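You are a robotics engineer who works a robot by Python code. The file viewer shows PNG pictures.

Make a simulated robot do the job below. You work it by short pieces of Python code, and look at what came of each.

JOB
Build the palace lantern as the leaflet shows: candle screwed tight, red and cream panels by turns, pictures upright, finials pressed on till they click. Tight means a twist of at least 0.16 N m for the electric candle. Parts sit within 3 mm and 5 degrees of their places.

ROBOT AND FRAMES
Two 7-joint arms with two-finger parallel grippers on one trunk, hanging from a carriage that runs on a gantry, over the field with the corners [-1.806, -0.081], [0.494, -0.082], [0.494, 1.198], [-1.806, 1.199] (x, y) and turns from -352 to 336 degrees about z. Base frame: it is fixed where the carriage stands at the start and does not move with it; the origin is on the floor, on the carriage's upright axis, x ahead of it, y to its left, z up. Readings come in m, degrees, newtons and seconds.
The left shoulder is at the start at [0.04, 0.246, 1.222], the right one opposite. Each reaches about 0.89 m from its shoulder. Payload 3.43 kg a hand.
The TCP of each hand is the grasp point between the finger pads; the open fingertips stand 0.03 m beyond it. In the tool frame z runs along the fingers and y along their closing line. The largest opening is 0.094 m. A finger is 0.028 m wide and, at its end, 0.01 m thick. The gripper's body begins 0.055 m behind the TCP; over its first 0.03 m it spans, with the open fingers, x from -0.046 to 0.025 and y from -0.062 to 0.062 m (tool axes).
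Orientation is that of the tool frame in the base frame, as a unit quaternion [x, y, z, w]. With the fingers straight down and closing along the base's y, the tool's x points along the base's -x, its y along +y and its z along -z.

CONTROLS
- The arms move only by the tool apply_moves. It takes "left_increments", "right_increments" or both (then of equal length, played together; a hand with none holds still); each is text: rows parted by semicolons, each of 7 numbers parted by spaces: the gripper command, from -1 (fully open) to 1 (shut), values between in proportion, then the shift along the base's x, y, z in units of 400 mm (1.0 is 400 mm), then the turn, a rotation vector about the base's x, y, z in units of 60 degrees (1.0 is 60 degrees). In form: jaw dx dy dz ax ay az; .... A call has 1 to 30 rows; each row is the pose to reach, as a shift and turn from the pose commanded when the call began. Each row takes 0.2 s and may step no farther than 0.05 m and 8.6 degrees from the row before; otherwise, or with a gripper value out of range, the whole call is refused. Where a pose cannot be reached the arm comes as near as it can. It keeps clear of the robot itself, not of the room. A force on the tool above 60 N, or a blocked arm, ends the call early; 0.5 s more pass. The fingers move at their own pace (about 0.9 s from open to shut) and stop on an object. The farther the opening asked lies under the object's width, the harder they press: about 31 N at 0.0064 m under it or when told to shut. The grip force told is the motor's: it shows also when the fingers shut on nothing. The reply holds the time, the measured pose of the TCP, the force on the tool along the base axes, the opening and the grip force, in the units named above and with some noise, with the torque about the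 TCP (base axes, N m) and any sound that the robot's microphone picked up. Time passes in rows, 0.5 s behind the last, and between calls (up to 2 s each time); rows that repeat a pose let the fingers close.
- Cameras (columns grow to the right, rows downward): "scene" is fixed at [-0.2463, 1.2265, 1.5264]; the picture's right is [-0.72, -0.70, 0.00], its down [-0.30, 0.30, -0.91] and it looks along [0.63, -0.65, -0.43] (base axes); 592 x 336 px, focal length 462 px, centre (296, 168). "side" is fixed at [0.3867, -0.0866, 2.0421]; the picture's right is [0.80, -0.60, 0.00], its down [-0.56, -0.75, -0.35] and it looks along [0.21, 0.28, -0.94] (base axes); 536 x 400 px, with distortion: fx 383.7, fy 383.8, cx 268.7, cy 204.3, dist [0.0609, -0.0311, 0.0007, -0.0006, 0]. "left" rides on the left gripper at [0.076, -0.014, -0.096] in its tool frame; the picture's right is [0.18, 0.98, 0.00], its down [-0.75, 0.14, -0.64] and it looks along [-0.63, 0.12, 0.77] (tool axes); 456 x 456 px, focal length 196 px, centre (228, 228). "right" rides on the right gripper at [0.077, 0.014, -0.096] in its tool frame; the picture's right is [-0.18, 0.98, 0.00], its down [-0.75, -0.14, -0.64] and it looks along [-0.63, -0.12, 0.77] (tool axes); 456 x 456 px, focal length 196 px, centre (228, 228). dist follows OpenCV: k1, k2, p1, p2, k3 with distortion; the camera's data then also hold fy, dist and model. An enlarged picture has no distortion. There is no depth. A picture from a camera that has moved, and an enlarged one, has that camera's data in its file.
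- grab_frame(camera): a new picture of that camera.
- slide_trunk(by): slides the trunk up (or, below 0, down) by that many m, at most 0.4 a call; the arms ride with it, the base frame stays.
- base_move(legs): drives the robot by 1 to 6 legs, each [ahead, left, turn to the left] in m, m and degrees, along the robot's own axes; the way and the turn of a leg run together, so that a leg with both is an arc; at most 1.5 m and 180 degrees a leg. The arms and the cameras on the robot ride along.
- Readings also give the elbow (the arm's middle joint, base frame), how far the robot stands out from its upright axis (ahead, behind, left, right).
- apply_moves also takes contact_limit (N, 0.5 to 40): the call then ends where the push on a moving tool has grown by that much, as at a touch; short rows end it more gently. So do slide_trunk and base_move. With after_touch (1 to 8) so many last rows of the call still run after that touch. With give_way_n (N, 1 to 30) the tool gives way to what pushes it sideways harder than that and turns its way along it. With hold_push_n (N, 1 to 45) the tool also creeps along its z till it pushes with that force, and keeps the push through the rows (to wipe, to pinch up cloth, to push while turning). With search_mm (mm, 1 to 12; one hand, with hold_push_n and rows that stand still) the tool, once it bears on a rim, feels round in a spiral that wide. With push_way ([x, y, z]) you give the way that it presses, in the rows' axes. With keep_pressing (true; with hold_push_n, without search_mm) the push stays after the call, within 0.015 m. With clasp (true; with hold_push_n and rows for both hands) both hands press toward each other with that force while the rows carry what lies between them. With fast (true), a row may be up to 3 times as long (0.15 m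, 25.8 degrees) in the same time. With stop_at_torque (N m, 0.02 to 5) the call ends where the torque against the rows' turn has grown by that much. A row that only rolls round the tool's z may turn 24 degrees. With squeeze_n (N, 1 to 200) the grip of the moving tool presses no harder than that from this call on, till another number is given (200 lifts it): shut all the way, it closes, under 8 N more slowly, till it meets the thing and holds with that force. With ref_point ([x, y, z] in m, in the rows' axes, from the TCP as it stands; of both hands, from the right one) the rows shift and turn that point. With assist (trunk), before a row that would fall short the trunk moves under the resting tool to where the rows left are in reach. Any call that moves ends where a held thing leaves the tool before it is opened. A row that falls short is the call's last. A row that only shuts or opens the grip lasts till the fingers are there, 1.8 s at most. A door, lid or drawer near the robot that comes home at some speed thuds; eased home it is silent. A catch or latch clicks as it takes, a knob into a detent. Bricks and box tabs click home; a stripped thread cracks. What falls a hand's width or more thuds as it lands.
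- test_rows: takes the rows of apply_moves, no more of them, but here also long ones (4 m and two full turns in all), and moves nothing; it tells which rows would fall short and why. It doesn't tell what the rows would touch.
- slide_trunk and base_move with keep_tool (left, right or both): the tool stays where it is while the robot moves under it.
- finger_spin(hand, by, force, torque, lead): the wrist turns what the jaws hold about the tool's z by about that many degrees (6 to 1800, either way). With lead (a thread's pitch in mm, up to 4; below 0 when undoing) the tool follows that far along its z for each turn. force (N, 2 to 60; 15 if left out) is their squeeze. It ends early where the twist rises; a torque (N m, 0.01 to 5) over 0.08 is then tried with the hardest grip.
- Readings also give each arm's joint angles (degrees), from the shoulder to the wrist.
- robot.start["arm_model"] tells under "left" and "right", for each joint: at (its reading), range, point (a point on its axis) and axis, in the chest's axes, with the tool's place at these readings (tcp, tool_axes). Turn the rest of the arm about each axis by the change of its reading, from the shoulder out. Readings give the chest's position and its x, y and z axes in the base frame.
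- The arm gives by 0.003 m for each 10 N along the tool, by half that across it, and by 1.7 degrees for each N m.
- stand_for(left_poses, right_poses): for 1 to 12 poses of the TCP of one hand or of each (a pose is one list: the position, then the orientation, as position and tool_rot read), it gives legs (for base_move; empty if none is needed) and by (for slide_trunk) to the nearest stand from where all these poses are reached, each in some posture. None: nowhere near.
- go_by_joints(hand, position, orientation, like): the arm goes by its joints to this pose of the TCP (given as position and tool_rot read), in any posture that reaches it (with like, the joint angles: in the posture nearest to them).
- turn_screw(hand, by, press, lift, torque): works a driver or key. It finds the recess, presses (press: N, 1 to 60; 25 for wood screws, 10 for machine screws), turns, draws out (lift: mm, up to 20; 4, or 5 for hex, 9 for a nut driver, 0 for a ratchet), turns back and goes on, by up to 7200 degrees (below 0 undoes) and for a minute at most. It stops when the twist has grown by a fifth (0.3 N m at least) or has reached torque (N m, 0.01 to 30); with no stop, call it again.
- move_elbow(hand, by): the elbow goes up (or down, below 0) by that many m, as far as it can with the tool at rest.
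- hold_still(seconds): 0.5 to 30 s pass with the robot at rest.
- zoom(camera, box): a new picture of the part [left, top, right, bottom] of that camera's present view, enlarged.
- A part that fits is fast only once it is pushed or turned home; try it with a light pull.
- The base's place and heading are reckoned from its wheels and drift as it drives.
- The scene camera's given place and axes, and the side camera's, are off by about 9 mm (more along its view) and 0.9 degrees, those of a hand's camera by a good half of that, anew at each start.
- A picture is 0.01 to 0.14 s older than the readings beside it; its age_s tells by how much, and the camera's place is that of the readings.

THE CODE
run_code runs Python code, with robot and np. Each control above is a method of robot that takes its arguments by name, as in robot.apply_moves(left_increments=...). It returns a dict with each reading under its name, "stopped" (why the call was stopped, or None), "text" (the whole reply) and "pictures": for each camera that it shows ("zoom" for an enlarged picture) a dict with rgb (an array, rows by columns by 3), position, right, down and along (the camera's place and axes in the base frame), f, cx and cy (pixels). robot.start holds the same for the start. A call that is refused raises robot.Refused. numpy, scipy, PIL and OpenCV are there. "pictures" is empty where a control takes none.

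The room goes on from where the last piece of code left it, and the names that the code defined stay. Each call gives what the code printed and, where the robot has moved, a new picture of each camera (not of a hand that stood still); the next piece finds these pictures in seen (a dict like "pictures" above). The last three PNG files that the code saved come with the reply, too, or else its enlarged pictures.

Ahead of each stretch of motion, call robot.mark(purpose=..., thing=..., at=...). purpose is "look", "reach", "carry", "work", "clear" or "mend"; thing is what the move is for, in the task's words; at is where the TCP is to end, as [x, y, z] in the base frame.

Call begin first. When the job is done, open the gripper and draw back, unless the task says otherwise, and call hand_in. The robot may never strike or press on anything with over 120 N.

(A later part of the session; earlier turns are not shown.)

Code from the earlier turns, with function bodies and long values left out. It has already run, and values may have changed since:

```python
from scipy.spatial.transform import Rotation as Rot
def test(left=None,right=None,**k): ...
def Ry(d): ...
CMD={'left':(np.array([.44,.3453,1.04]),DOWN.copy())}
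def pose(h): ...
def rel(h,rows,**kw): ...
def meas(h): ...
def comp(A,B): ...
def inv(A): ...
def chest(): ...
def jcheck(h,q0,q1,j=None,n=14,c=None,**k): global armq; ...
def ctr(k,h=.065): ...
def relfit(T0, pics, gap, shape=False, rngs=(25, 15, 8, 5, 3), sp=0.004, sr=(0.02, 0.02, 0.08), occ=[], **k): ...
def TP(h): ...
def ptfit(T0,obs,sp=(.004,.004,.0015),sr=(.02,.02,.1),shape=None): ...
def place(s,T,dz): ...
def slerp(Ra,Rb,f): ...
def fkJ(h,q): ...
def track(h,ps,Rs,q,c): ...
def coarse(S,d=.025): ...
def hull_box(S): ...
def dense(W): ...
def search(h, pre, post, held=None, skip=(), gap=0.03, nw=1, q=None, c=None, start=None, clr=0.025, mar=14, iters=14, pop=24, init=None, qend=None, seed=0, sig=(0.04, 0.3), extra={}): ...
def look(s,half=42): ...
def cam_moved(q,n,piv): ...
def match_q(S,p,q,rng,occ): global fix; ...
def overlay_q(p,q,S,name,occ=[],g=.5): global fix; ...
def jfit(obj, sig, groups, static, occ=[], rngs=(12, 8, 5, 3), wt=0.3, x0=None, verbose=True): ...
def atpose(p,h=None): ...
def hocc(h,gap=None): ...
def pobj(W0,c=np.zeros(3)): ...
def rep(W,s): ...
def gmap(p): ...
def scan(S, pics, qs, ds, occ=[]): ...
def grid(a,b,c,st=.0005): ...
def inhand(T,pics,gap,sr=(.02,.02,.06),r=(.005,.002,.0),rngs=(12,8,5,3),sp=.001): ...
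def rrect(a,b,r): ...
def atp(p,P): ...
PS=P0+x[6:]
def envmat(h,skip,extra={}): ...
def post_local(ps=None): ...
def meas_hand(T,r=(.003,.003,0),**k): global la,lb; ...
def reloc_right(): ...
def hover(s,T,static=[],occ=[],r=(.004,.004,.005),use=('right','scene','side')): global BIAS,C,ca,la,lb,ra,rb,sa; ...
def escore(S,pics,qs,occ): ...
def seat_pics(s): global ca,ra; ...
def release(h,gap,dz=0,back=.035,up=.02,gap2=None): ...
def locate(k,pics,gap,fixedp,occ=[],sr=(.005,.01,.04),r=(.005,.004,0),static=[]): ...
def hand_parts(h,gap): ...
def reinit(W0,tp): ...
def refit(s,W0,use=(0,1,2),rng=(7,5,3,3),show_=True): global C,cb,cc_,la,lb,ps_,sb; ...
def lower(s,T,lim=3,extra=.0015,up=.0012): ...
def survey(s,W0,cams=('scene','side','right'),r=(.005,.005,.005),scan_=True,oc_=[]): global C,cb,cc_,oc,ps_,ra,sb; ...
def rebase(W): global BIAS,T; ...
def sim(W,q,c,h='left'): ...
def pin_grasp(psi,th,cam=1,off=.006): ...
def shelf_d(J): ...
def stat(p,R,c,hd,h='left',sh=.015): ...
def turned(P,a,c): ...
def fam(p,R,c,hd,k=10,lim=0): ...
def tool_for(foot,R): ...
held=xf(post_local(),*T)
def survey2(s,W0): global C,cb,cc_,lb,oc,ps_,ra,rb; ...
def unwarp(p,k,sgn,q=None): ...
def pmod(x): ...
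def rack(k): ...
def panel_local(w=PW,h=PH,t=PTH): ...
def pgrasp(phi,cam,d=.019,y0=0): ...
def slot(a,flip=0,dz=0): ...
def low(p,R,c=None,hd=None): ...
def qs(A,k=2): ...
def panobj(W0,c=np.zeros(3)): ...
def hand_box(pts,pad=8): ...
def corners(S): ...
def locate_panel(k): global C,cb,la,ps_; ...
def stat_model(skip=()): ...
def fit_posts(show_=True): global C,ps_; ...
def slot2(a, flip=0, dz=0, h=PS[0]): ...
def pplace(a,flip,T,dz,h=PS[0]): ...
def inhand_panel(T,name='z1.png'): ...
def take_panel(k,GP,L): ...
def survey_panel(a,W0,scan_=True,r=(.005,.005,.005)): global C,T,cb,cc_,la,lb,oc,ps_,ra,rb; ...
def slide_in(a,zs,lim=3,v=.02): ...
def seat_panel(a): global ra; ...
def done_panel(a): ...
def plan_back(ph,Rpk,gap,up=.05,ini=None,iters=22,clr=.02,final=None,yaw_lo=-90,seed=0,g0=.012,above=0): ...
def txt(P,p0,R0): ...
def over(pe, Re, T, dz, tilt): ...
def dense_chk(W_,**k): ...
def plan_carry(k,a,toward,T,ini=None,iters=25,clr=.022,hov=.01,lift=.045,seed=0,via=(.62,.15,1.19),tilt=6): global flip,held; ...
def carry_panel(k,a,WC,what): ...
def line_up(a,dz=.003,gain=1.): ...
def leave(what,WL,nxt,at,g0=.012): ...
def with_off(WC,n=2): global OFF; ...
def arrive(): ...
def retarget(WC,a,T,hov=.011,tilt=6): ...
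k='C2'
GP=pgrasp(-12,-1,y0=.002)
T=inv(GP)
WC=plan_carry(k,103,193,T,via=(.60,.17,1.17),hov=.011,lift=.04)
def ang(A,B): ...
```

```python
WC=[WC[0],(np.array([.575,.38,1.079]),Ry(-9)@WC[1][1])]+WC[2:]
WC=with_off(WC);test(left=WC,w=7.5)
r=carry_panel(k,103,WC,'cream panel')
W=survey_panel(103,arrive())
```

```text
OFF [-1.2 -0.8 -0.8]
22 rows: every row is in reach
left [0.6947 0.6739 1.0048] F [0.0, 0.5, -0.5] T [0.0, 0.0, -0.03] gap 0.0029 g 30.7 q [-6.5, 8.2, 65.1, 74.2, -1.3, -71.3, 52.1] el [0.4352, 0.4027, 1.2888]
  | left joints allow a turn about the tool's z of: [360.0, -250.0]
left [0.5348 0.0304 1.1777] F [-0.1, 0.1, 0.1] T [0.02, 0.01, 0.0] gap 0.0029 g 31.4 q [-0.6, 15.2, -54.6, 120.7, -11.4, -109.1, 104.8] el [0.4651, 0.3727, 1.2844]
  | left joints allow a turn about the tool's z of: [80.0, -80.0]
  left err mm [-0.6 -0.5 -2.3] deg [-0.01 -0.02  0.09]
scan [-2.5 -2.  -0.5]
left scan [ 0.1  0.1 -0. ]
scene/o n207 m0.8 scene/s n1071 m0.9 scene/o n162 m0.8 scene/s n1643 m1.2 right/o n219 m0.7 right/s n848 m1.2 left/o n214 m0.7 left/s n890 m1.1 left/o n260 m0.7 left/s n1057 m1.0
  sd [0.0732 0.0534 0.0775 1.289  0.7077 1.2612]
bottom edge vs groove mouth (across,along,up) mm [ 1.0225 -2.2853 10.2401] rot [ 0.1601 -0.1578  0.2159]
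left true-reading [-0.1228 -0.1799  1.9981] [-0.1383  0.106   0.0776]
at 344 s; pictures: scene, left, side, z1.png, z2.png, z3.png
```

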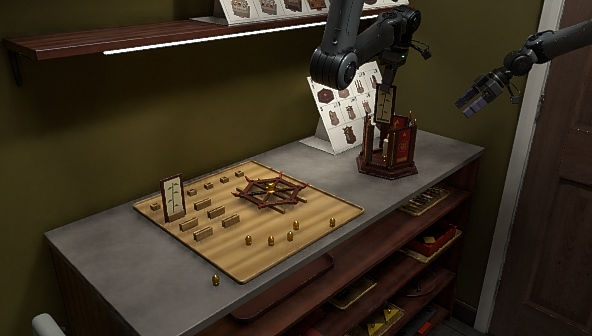

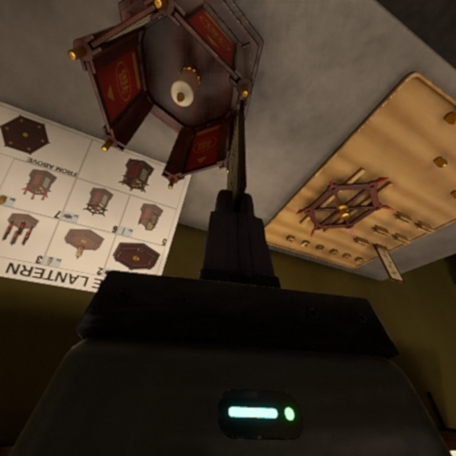

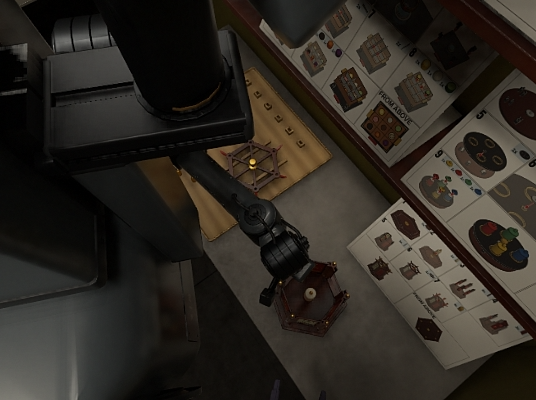

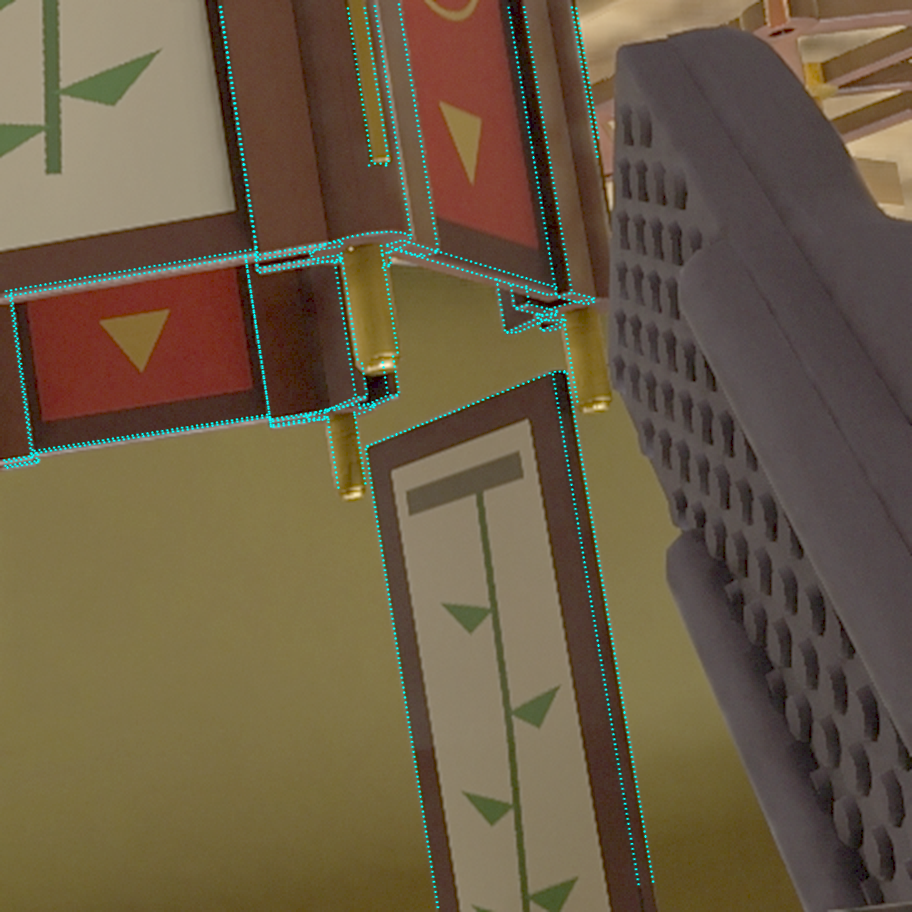

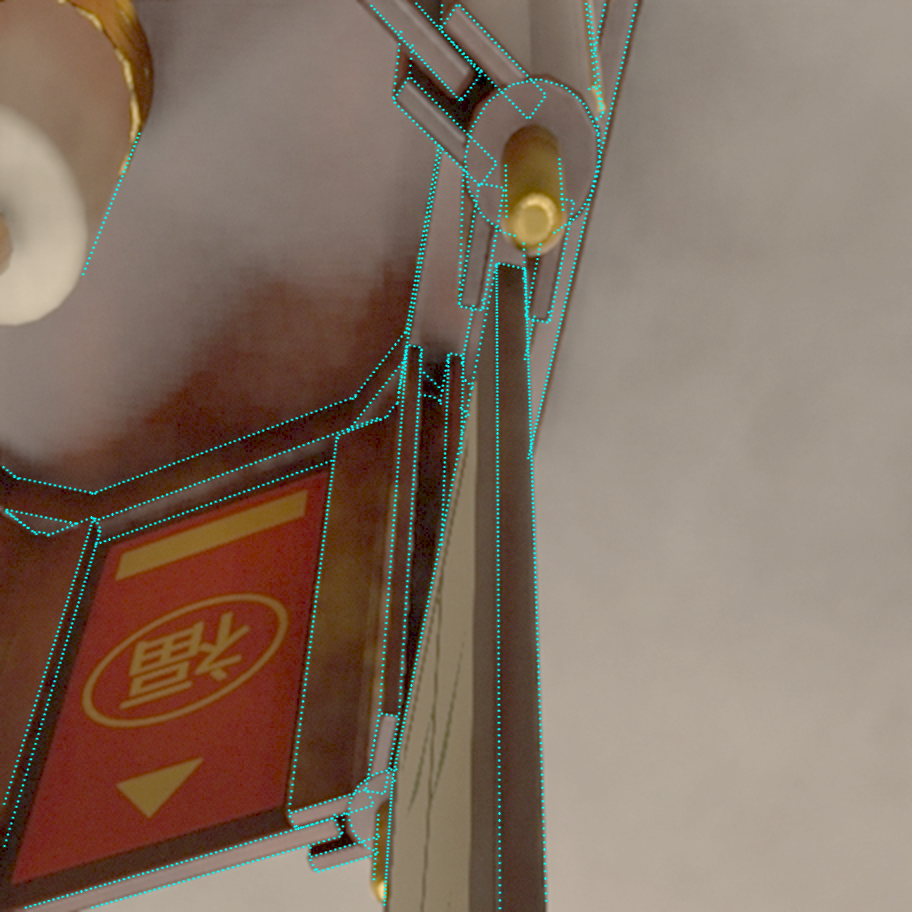

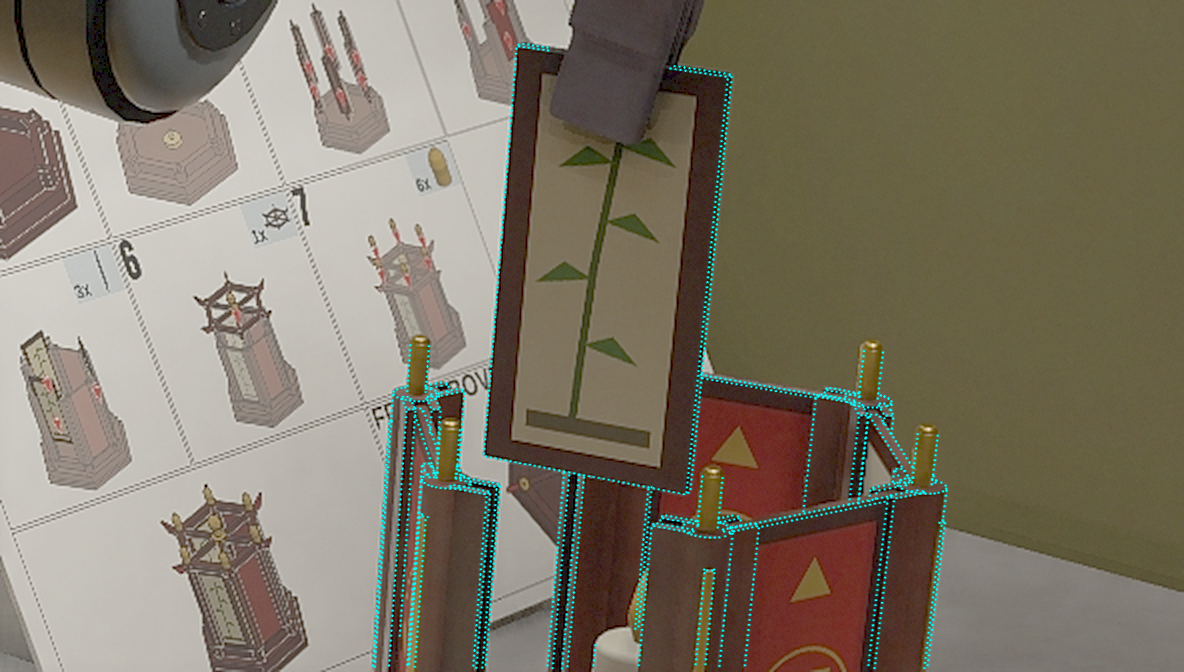

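```python
W=line_up(103,.003,.9)
```

```text
left [0.5374 0.0326 1.1719] F [1.0, -0.5, -0.2] T [-0.03, 0.04, 0.01] gap 0.0029 g 31.2 q [-0.8, 15.8, -54.4, 120.2, -11.3, -108.0, 104.7] el [0.4675, 0.374, 1.2861]
  | left joints allow a turn about the tool's z of: [80.0, -80.0]
  left err mm [ 0.5  1.3 -0.6] deg [ 0.02 -0.3   0.14]
scan [0.5 0.  1. ]
left scan [ 0.7  1.  -0. ]
scene/o n208 m0.7 scene/s n1058 m0.9 scene/o n177 m0.9 scene/s n1619 m1.2 right/o n229 m0.6 right/s n842 m1.2 left/o n209 m0.8 left/s n868 m1.0 left/o n272 m0.7 left/s n1024 m1.1
  sd [0.0722 0.0528 0.0783 1.2903 0.704  1.2125]
bottom edge vs groove mouth (across,along,up) mm [-0.6474  0.7589  3.9212] rot [ 0.2148 -0.1495  0.2553]
left true-reading [0.3237 0.1105 0.8725] [-0.1426  0.1594  0.0217]
at 345 s; pictures: scene, left, side, z1.png, z2.png, z3.png
```

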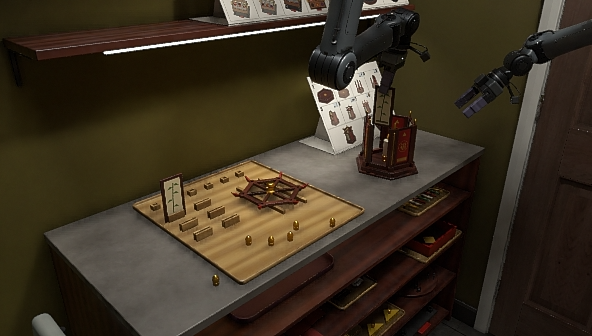

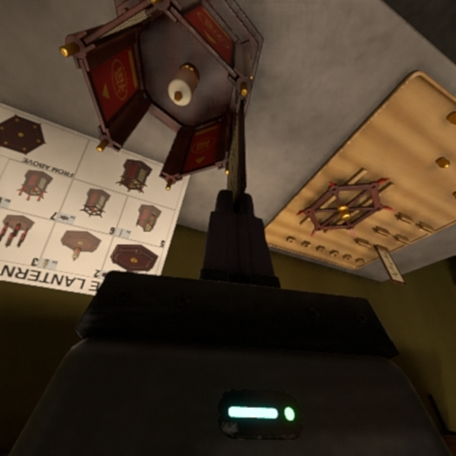

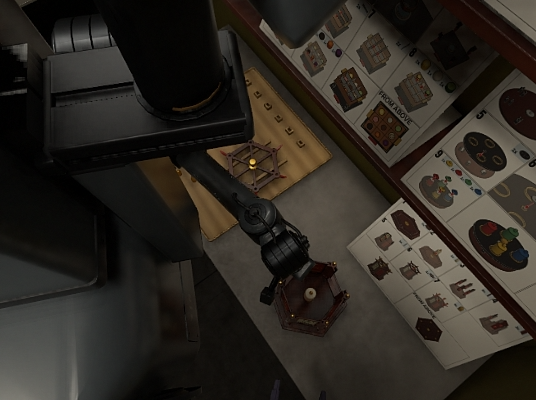

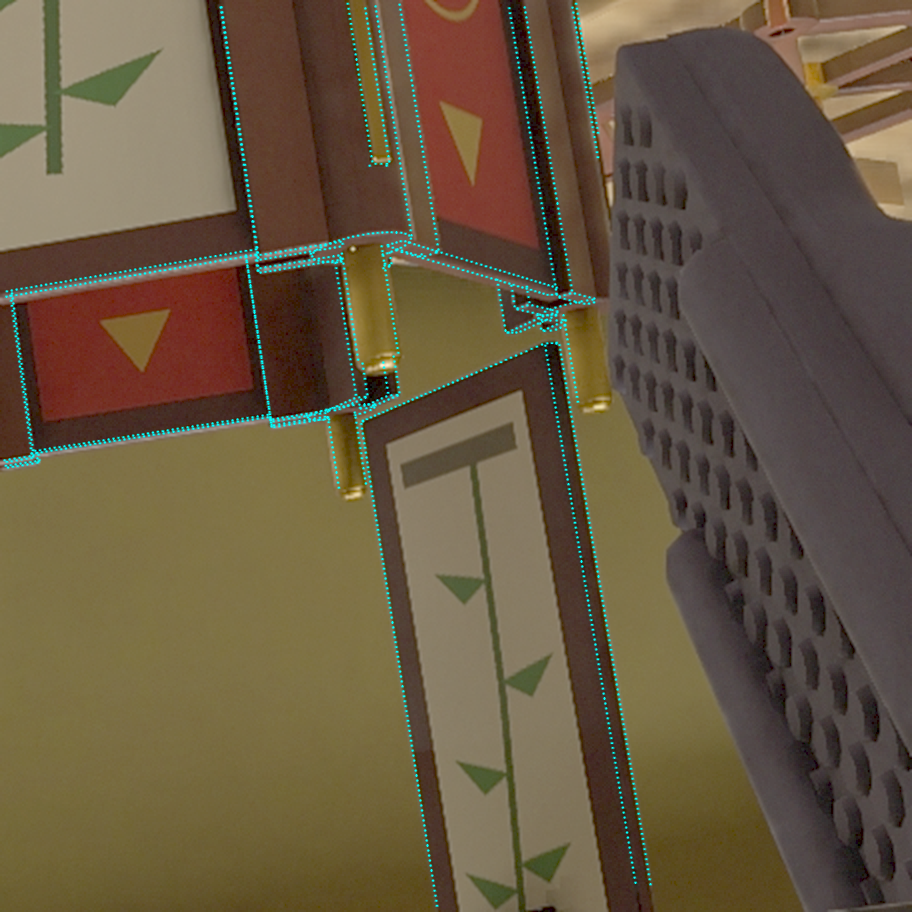

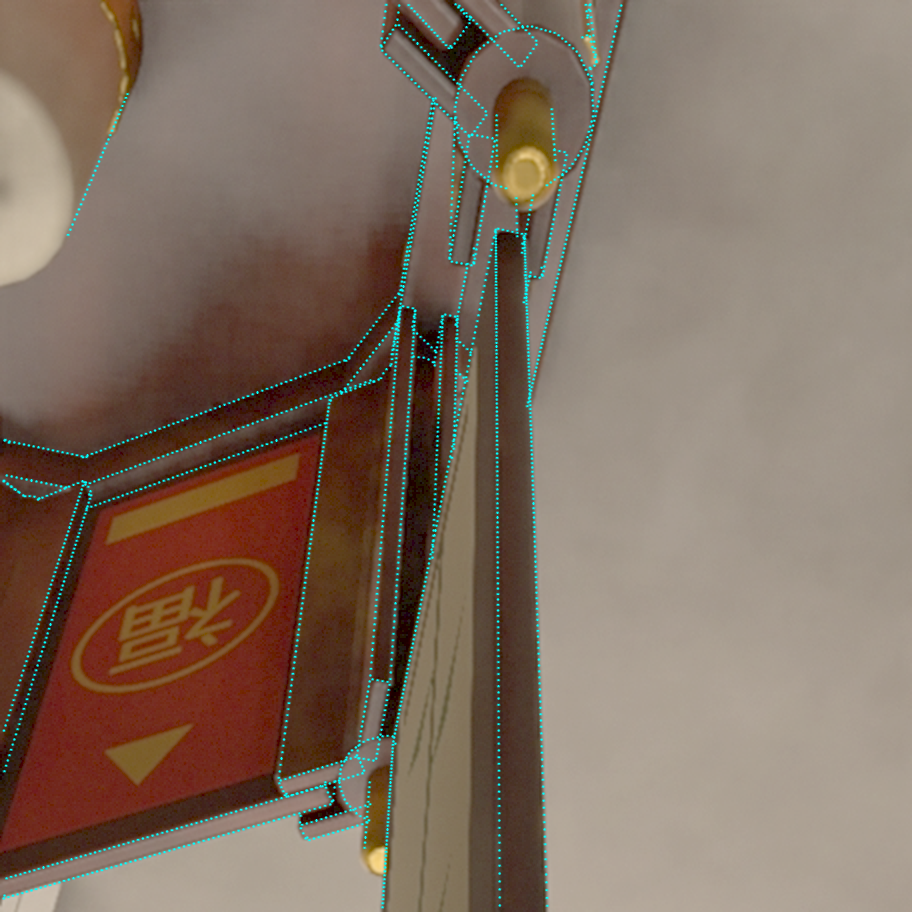

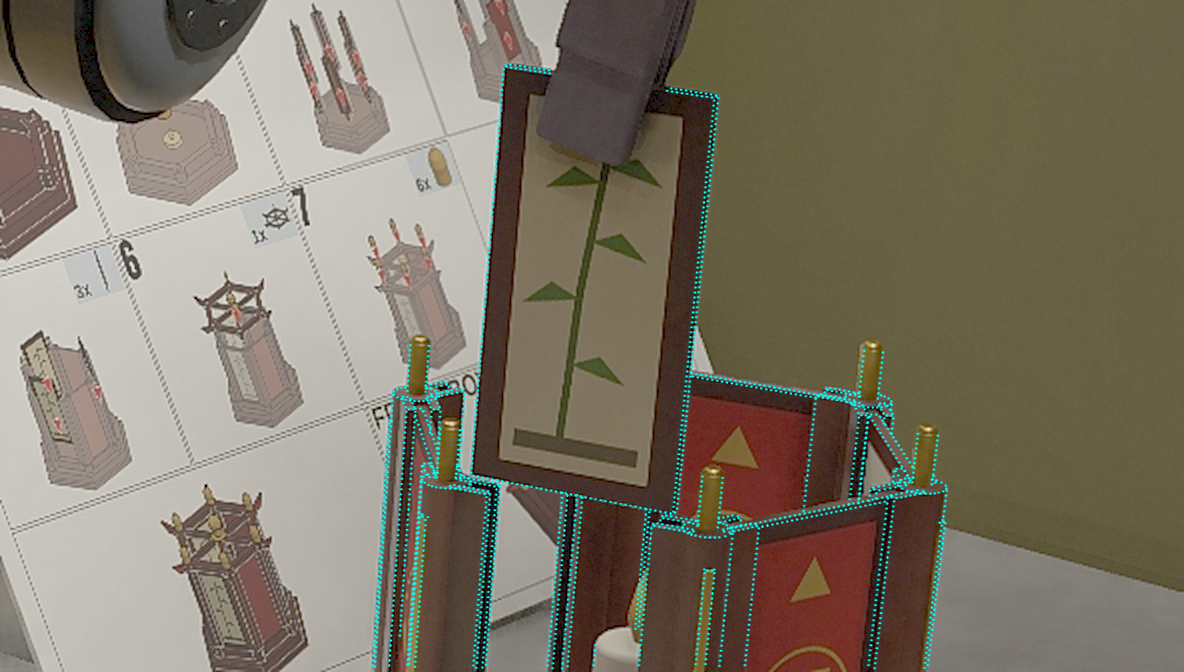

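```python
def ease_in(a,sh):
    Rs,ts=slot2(a,flip,PS[0]);m0=meas('left')[0];c0=pose('left');o=Rs[:,0]*sh
    r=rel('left',[(None,o*min(1,i/5)) for i in range(1,9)],hold_push_n=2,push_way=[0,0,-1]);d=meas('left')[0]-m0;print('moved',d*1000)
    CMD['left']=(c0[0]+o*.6+[0,0,d[2]],c0[1]);return survey_panel(a,comp(TP('left'),T),r=(.003,)*3)
W=ease_in(103,.0012)
```

```text
left [0.5375 0.0309 1.1687] F [0.7, 1.0, 3.4] T [0.0, 0.04, -0.04] gap 0.0029 g 31.5 q [-0.6, 15.6, -54.5, 119.6, -11.3, -107.6, 104.8] el [0.4665, 0.3743, 1.2858]
  | left joints allow a turn about the tool's z of: [80.0, -90.0]
moved [ 0.1 -1.7 -3.2]
scan [-0.5 -2.   0.5]
left scan [-0.2  0.7 -0. ]
scene/o n207 m0.8 scene/s n1047 m0.9 scene/o n181 m0.9 scene/s n1598 m1.2 right/o n233 m0.5 right/s n818 m1.1 left/o n214 m0.8 left/s n894 m1.0 left/o n266 m0.6 left/s n1047 m1.0
  sd [0.0696 0.0527 0.0831 1.3253 0.7002 1.2858]
bottom edge vs groove mouth (across,along,up) mm [ 1.2013 -0.0719  1.2064] rot [ 0.1069 -0.1313  0.2692]
left true-reading [-0.2439 -0.3025  1.6852] [-0.1528  0.0948  0.075 ]
at 347 s; pictures: scene, side, z1.png, z2.png, z3.png
```

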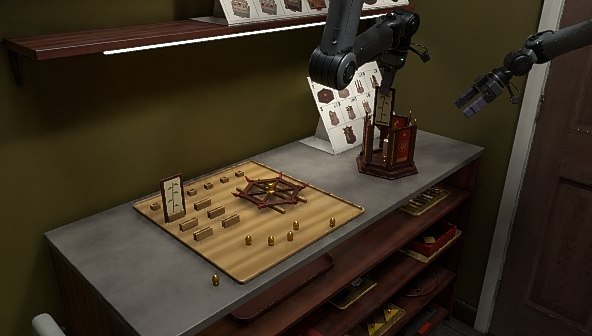

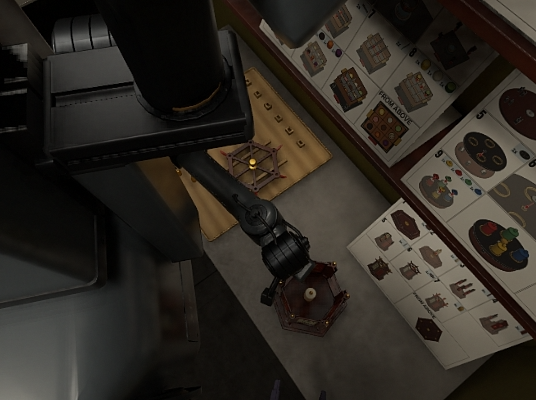

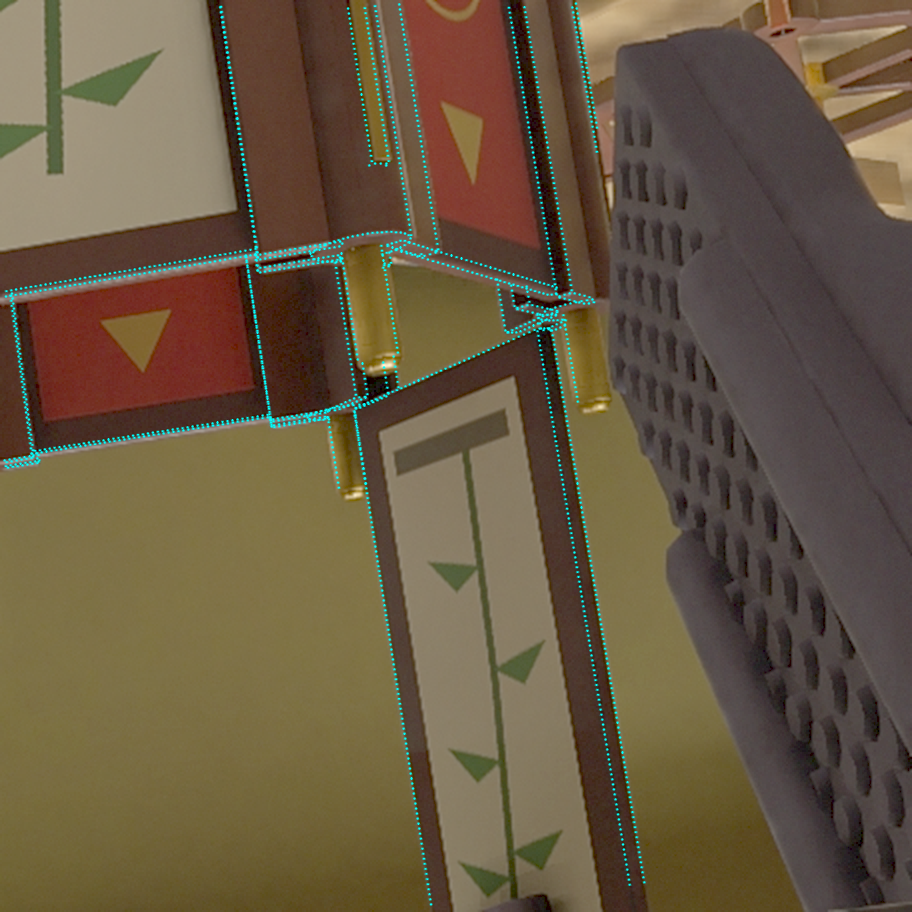

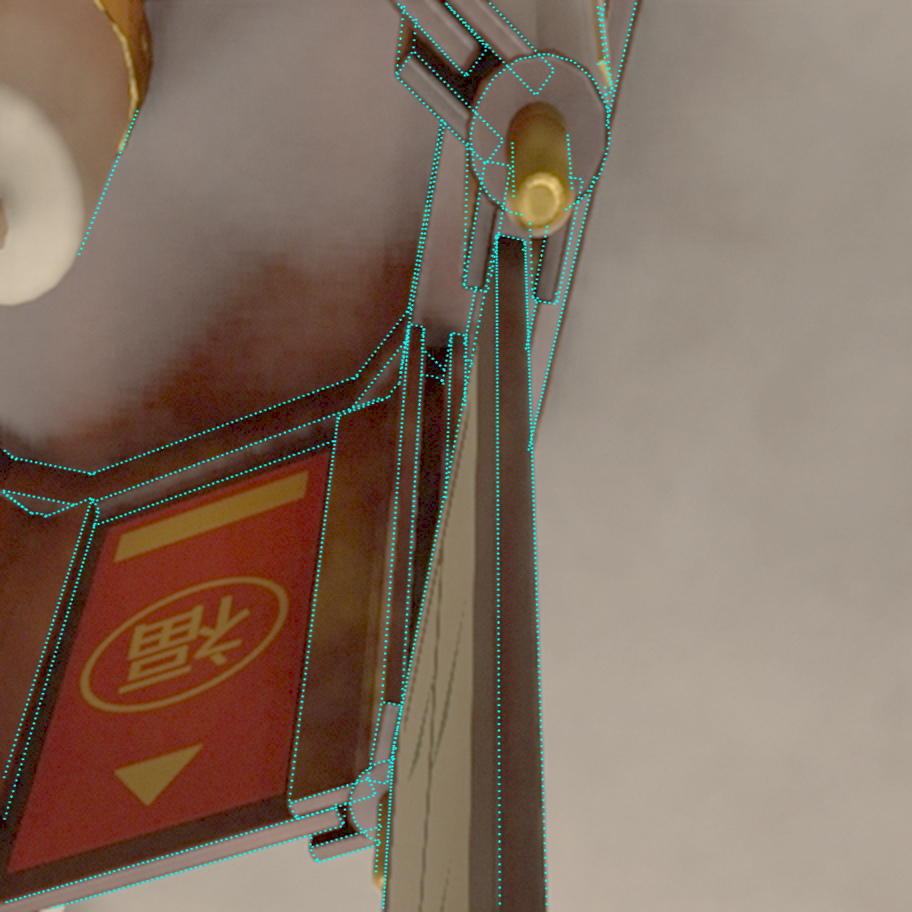

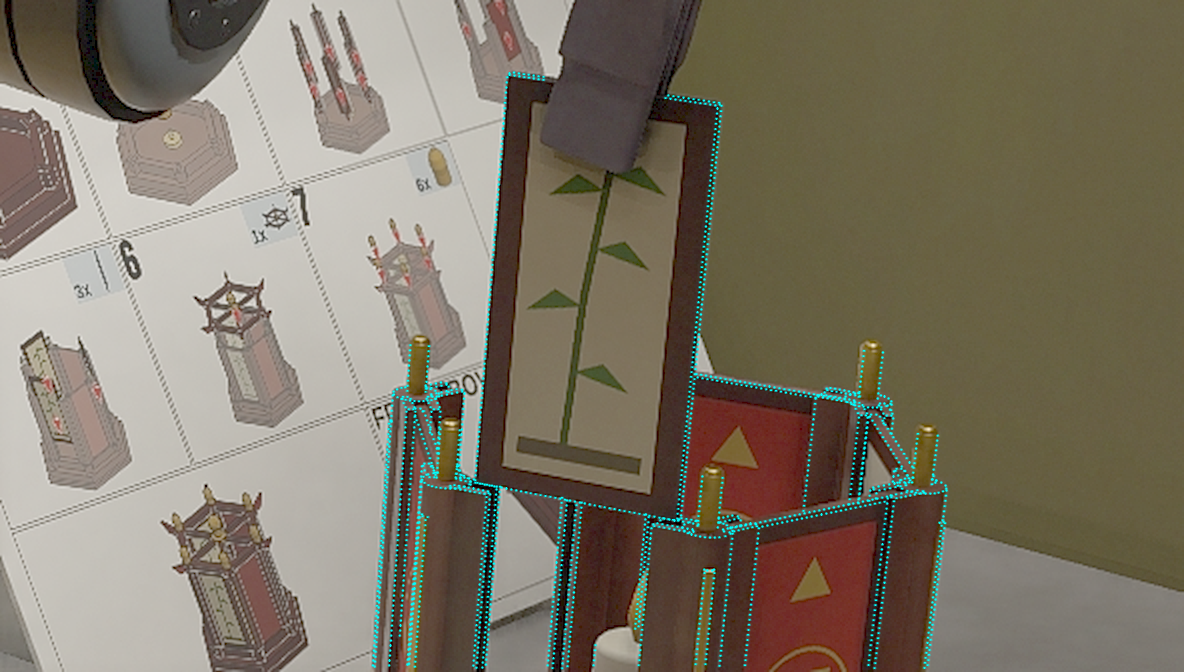

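```python
def ease_in(a,sh,n=7):
    Rs,ts=slot2(a,flip,PS[0]);m0=meas('left')[0];c0=pose('left');o=Rs[:,0]*sh
    r=rel('left',[(None,o*min(1,i/n)) for i in range(1,n+4)],hold_push_n=2,push_way=[0,0,-1]);d=meas('left')[0]-m0;print('moved',d*1000)
    CMD['left']=(c0[0]+o*.6+[0,0,d[2]],c0[1]);return survey_panel(a,comp(TP('left'),T),r=(.003,)*3)
W=ease_in(103,-.0018)
```

```text
left [0.5378 0.033  1.1695] F [-0.6, -0.4, 2.6] T [-0.08, 0.09, -0.02] gap 0.0029 g 30.6 q [-0.9, 16.0, -54.4, 119.9, -11.2, -107.4, 104.7] el [0.4652, 0.3768, 1.288]
  | left joints allow a turn about the tool's z of: [80.0, -90.0]
moved [0.3 2.1 0.8]
scan [ 0.5  0.  -0.5]
left scan [-0.2  0.1 -0. ]
scene/o n207 m0.8 scene/s n1049 m0.9 scene/o n182 m0.9 scene/s n1588 m1.3 right/o n236 m0.3 right/s n827 m1.3 left/o n209 m0.9 left/s n876 m1.1 left/o n271 m0.4 left/s n1005 m1.0
  sd [0.0732 0.0519 0.0867 1.355  0.708  1.168 ]
bottom edge vs groove mouth (across,along,up) mm [0.4944 0.3717 1.1676] rot [-0.0025 -0.1071  0.4411]
left true-reading [-0.3677 -1.7038  1.4499] [-0.0211  0.2399  0.4648]
at 349 s; pictures: scene, side, z1.png, z2.png, z3.png
```

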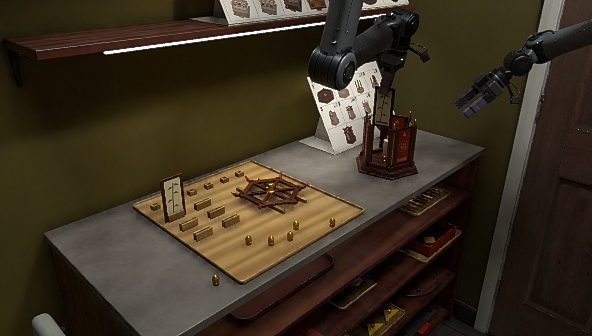

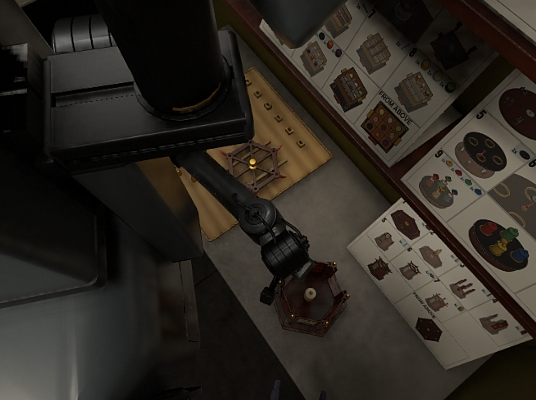

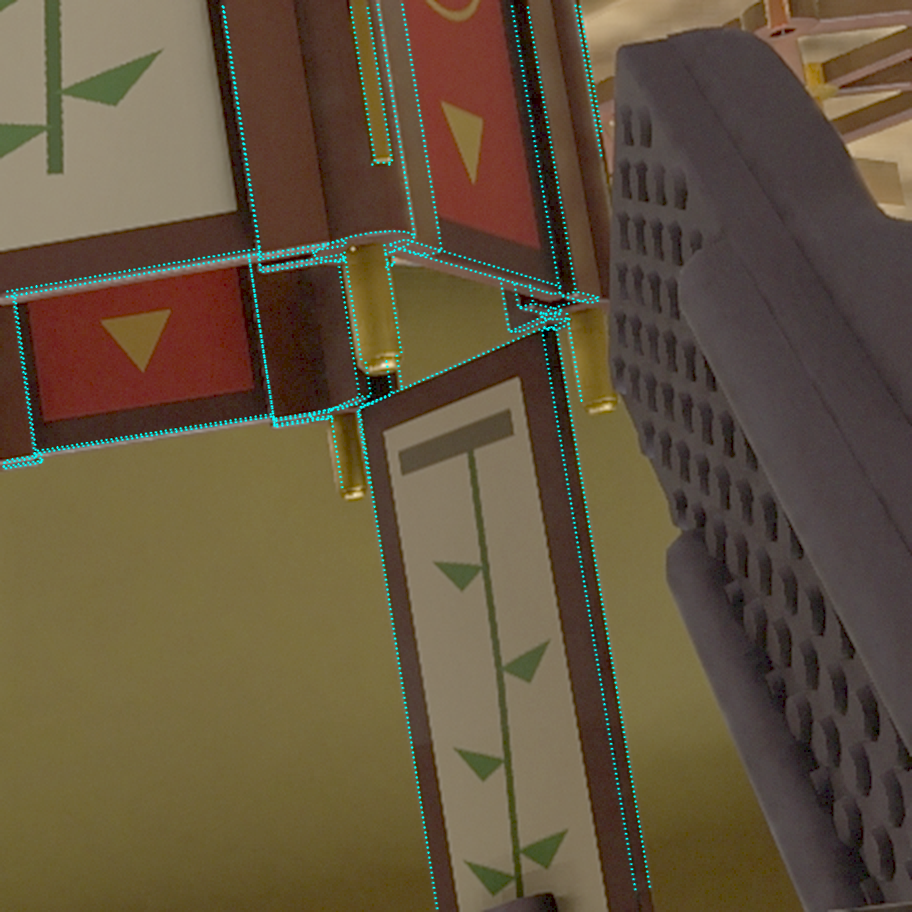

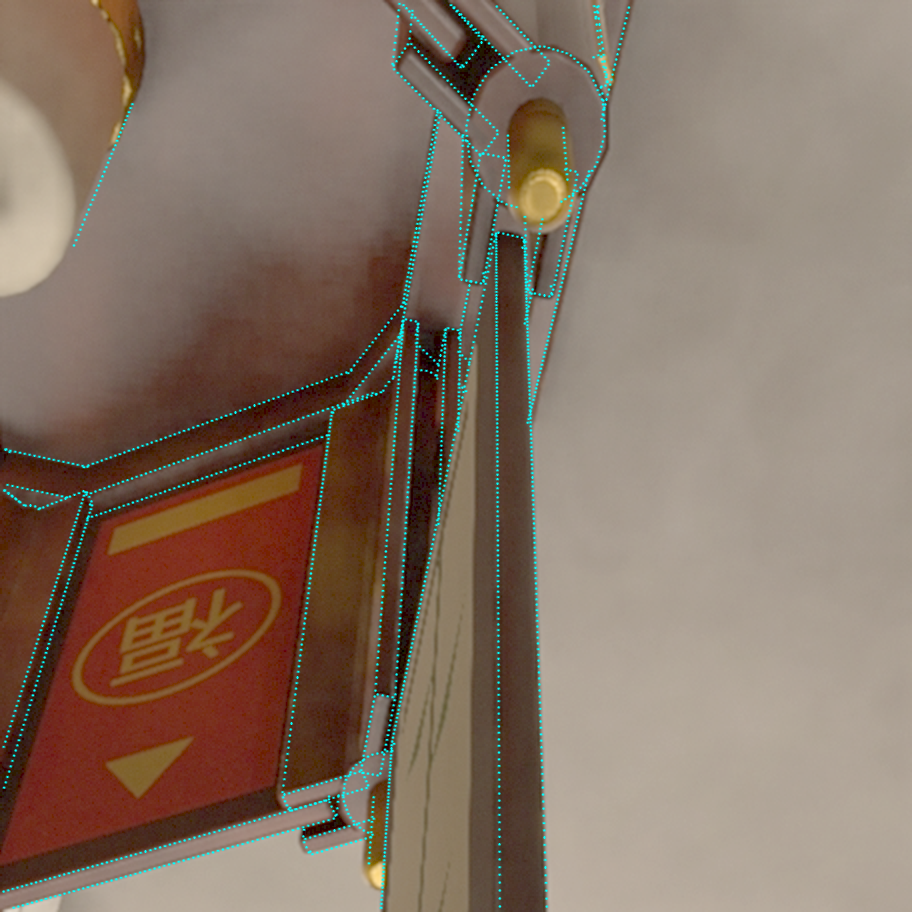

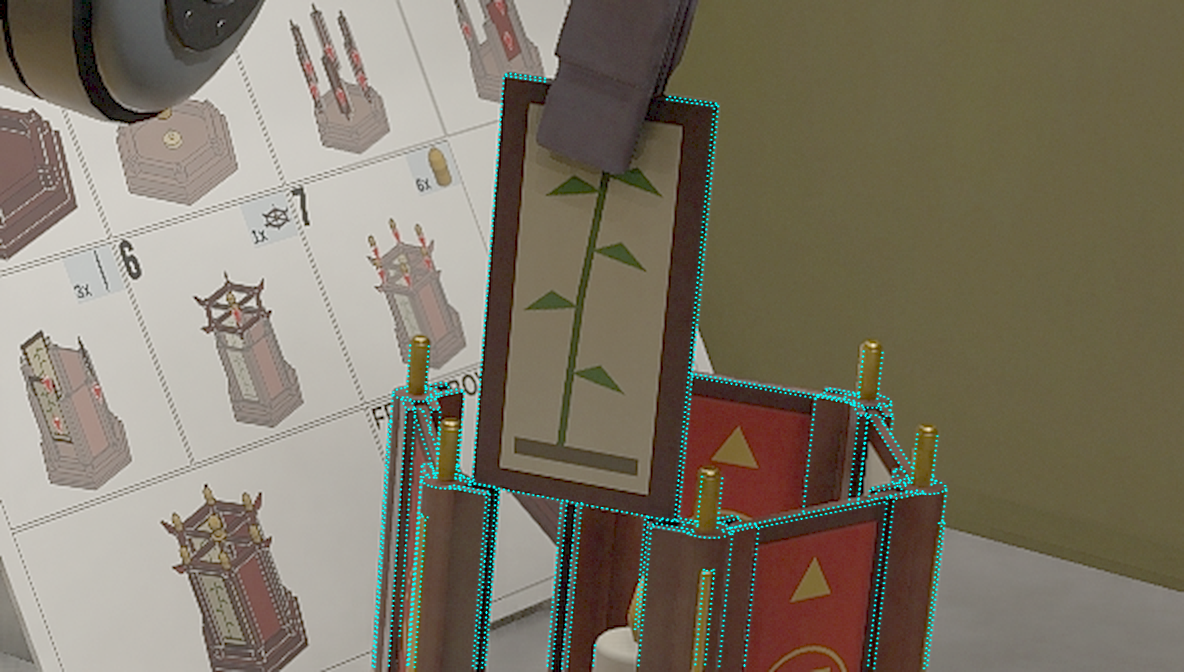

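```python
r=rel('left',[(None,[0,0,.0018])])
W=survey_panel(103,comp(TP('left'),T),r=(.003,)*3)
```

```text
left [0.5373 0.0321 1.1698] F [-0.1, -0.4, -0.4] T [0.0, 0.01, -0.02] gap 0.0029 g 31.2 q [-0.7, 15.9, -54.5, 119.9, -11.3, -107.7, 104.8] el [0.4675, 0.3754, 1.2875]
  | left joints allow a turn about the tool's z of: [80.0, -90.0]
scan [-0.5  0.5 -1. ]
left scan [ 0.7  0.7 -0. ]
scene/o n209 m0.9 scene/s n1053 m0.9 scene/o n180 m1.0 scene/s n1618 m1.2 right/o n233 m0.3 right/s n849 m1.2 left/o n211 m0.9 left/s n877 m1.0 left/o n270 m0.4 left/s n974 m0.9
  sd [0.0712 0.0521 0.0825 1.3061 0.7041 1.2086]
bottom edge vs groove mouth (across,along,up) mm [-0.353   0.6509  2.0444] rot [ 0.1895 -0.0201  0.3692]
left true-reading [ 0.3623 -0.0128  1.4533] [-0.1664  0.2049  0.1979]
at 349 s; pictures: scene, side, z1.png, z2.png, z3.png
```

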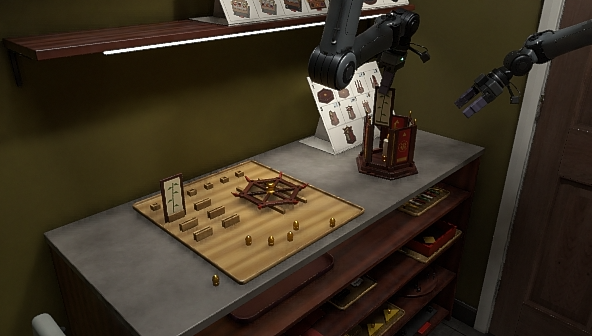

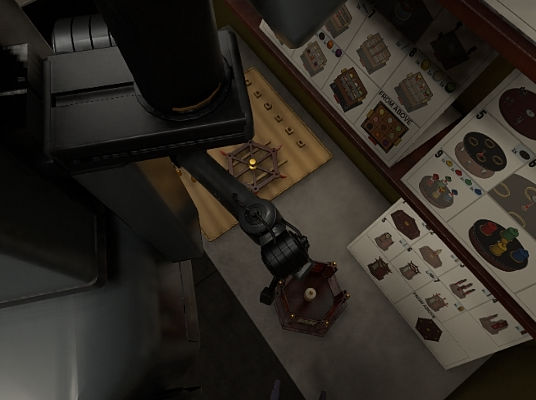

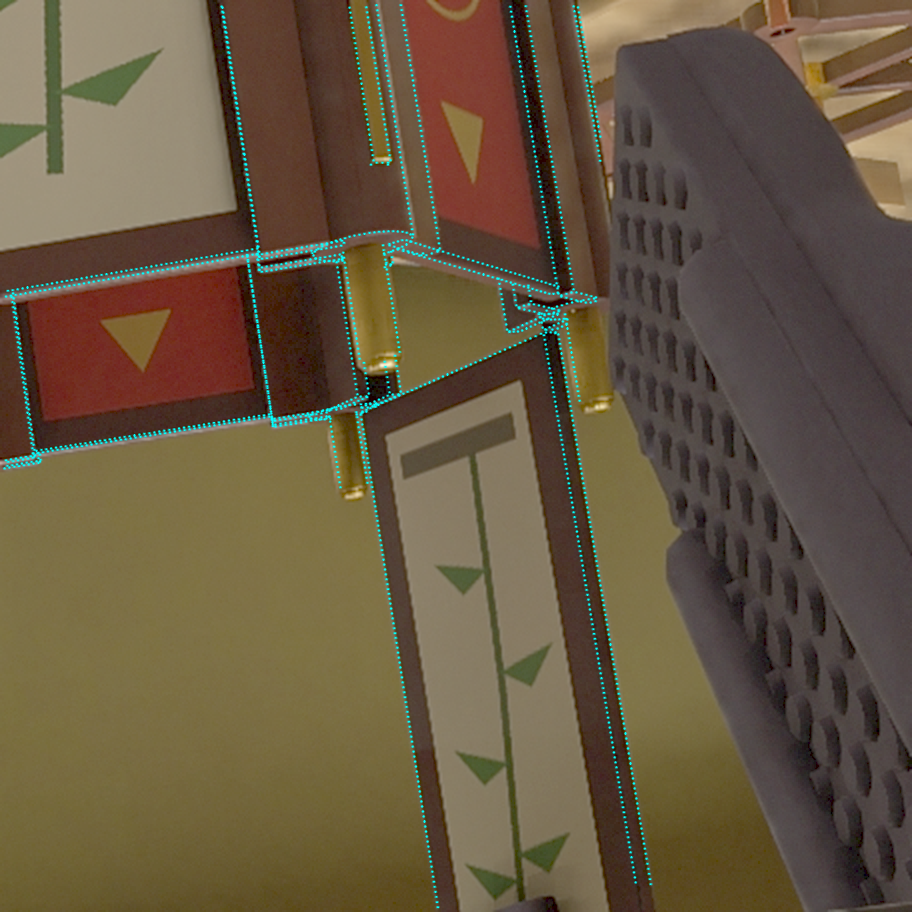

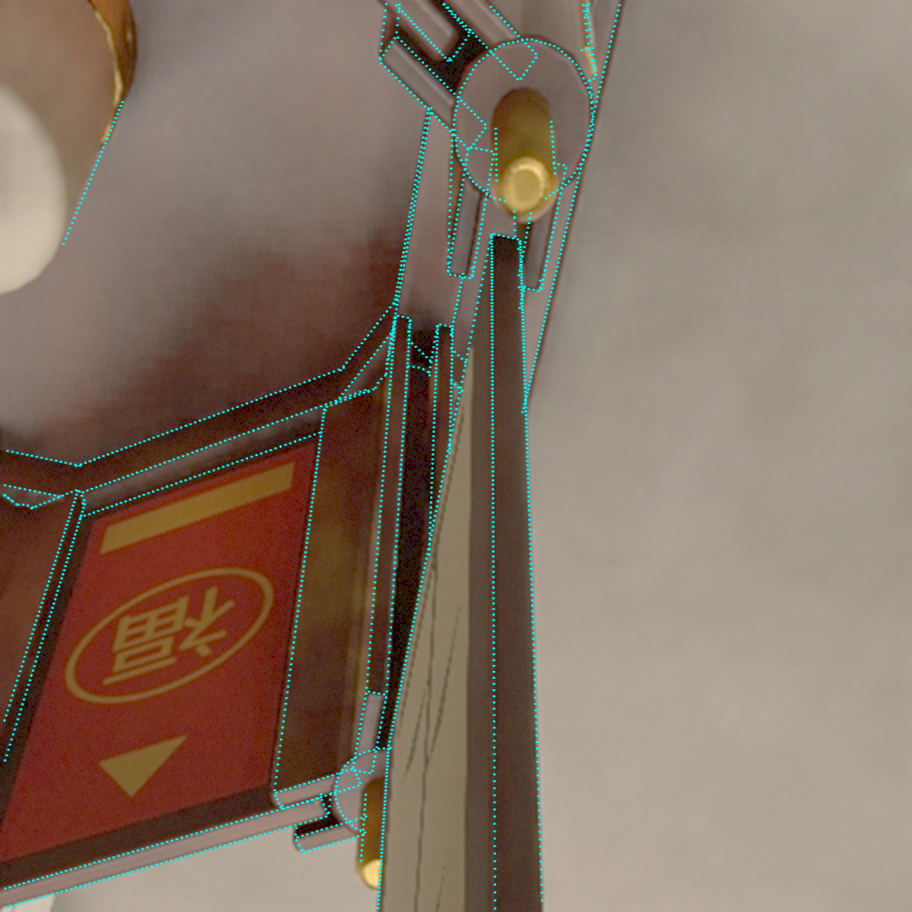

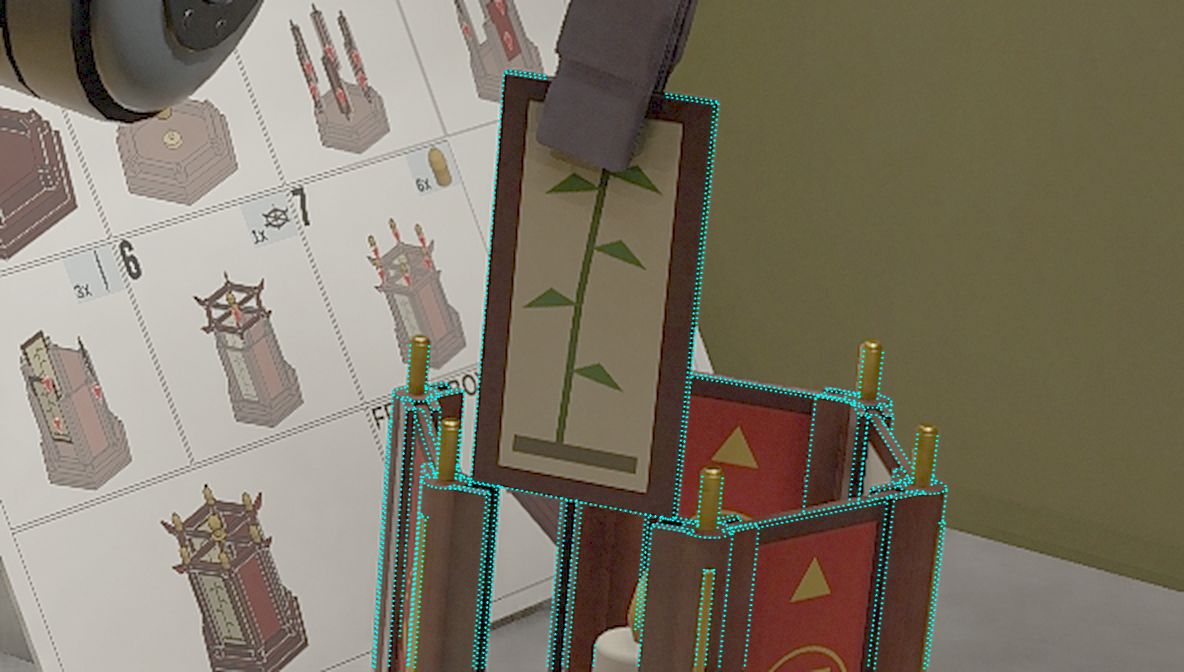

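```python
m0=meas('left')[0];c0=pose('left')
r=rel('left',[(None,[0,0,-z_]) for z_ in (.0015,.003,.005,.015,.035,.055,.065)],contact_limit=3)
d=meas('left')[0]-m0;print(d*1000)
if r['stopped']:CMD['left']=(c0[0]+[0,0,d[2]],c0[1])
W=survey_panel(103,comp(TP('left'),T),r=(.003,)*3)
```

```text
left [0.5384 0.0322 1.1059] F [-0.9, 0.7, -0.2] T [-0.05, 0.01, 0.01] gap 0.0029 g 31.0 q [1.1, 18.4, -58.3, 110.8, -10.9, -97.4, 108.7] el [0.4803, 0.3854, 1.2896]
  | left joints allow a turn about the tool's z of: [130.0, -110.0]
[  1.1   0.1 -63.9]
scan [0.5 0.5 2. ]
left scan [-1.1 -0.2 -0. ]
scene/o n103 m1.1 scene/s n864 m1.0 scene/o n112 m1.6 scene/s n1219 m1.2 right/o n124 m1.5 right/s n821 m1.1 left/o n134 m0.7 left/s n944 m1.0 left/o n175 m0.9 left/s n874 m1.0
  sd [0.2564 0.1207 0.1879 2.6543 1.1885 1.9527]
bottom edge vs groove mouth (across,along,up) mm [ -0.7244   0.3599 -62.2188] rot [-0.0472 -0.1106  1.0079]
left true-reading [-1.063  -0.0458  1.0684] [-0.0443  0.0437  0.2131]
at 353 s; pictures: scene, left, side, z1.png, z2.png, z3.png
```

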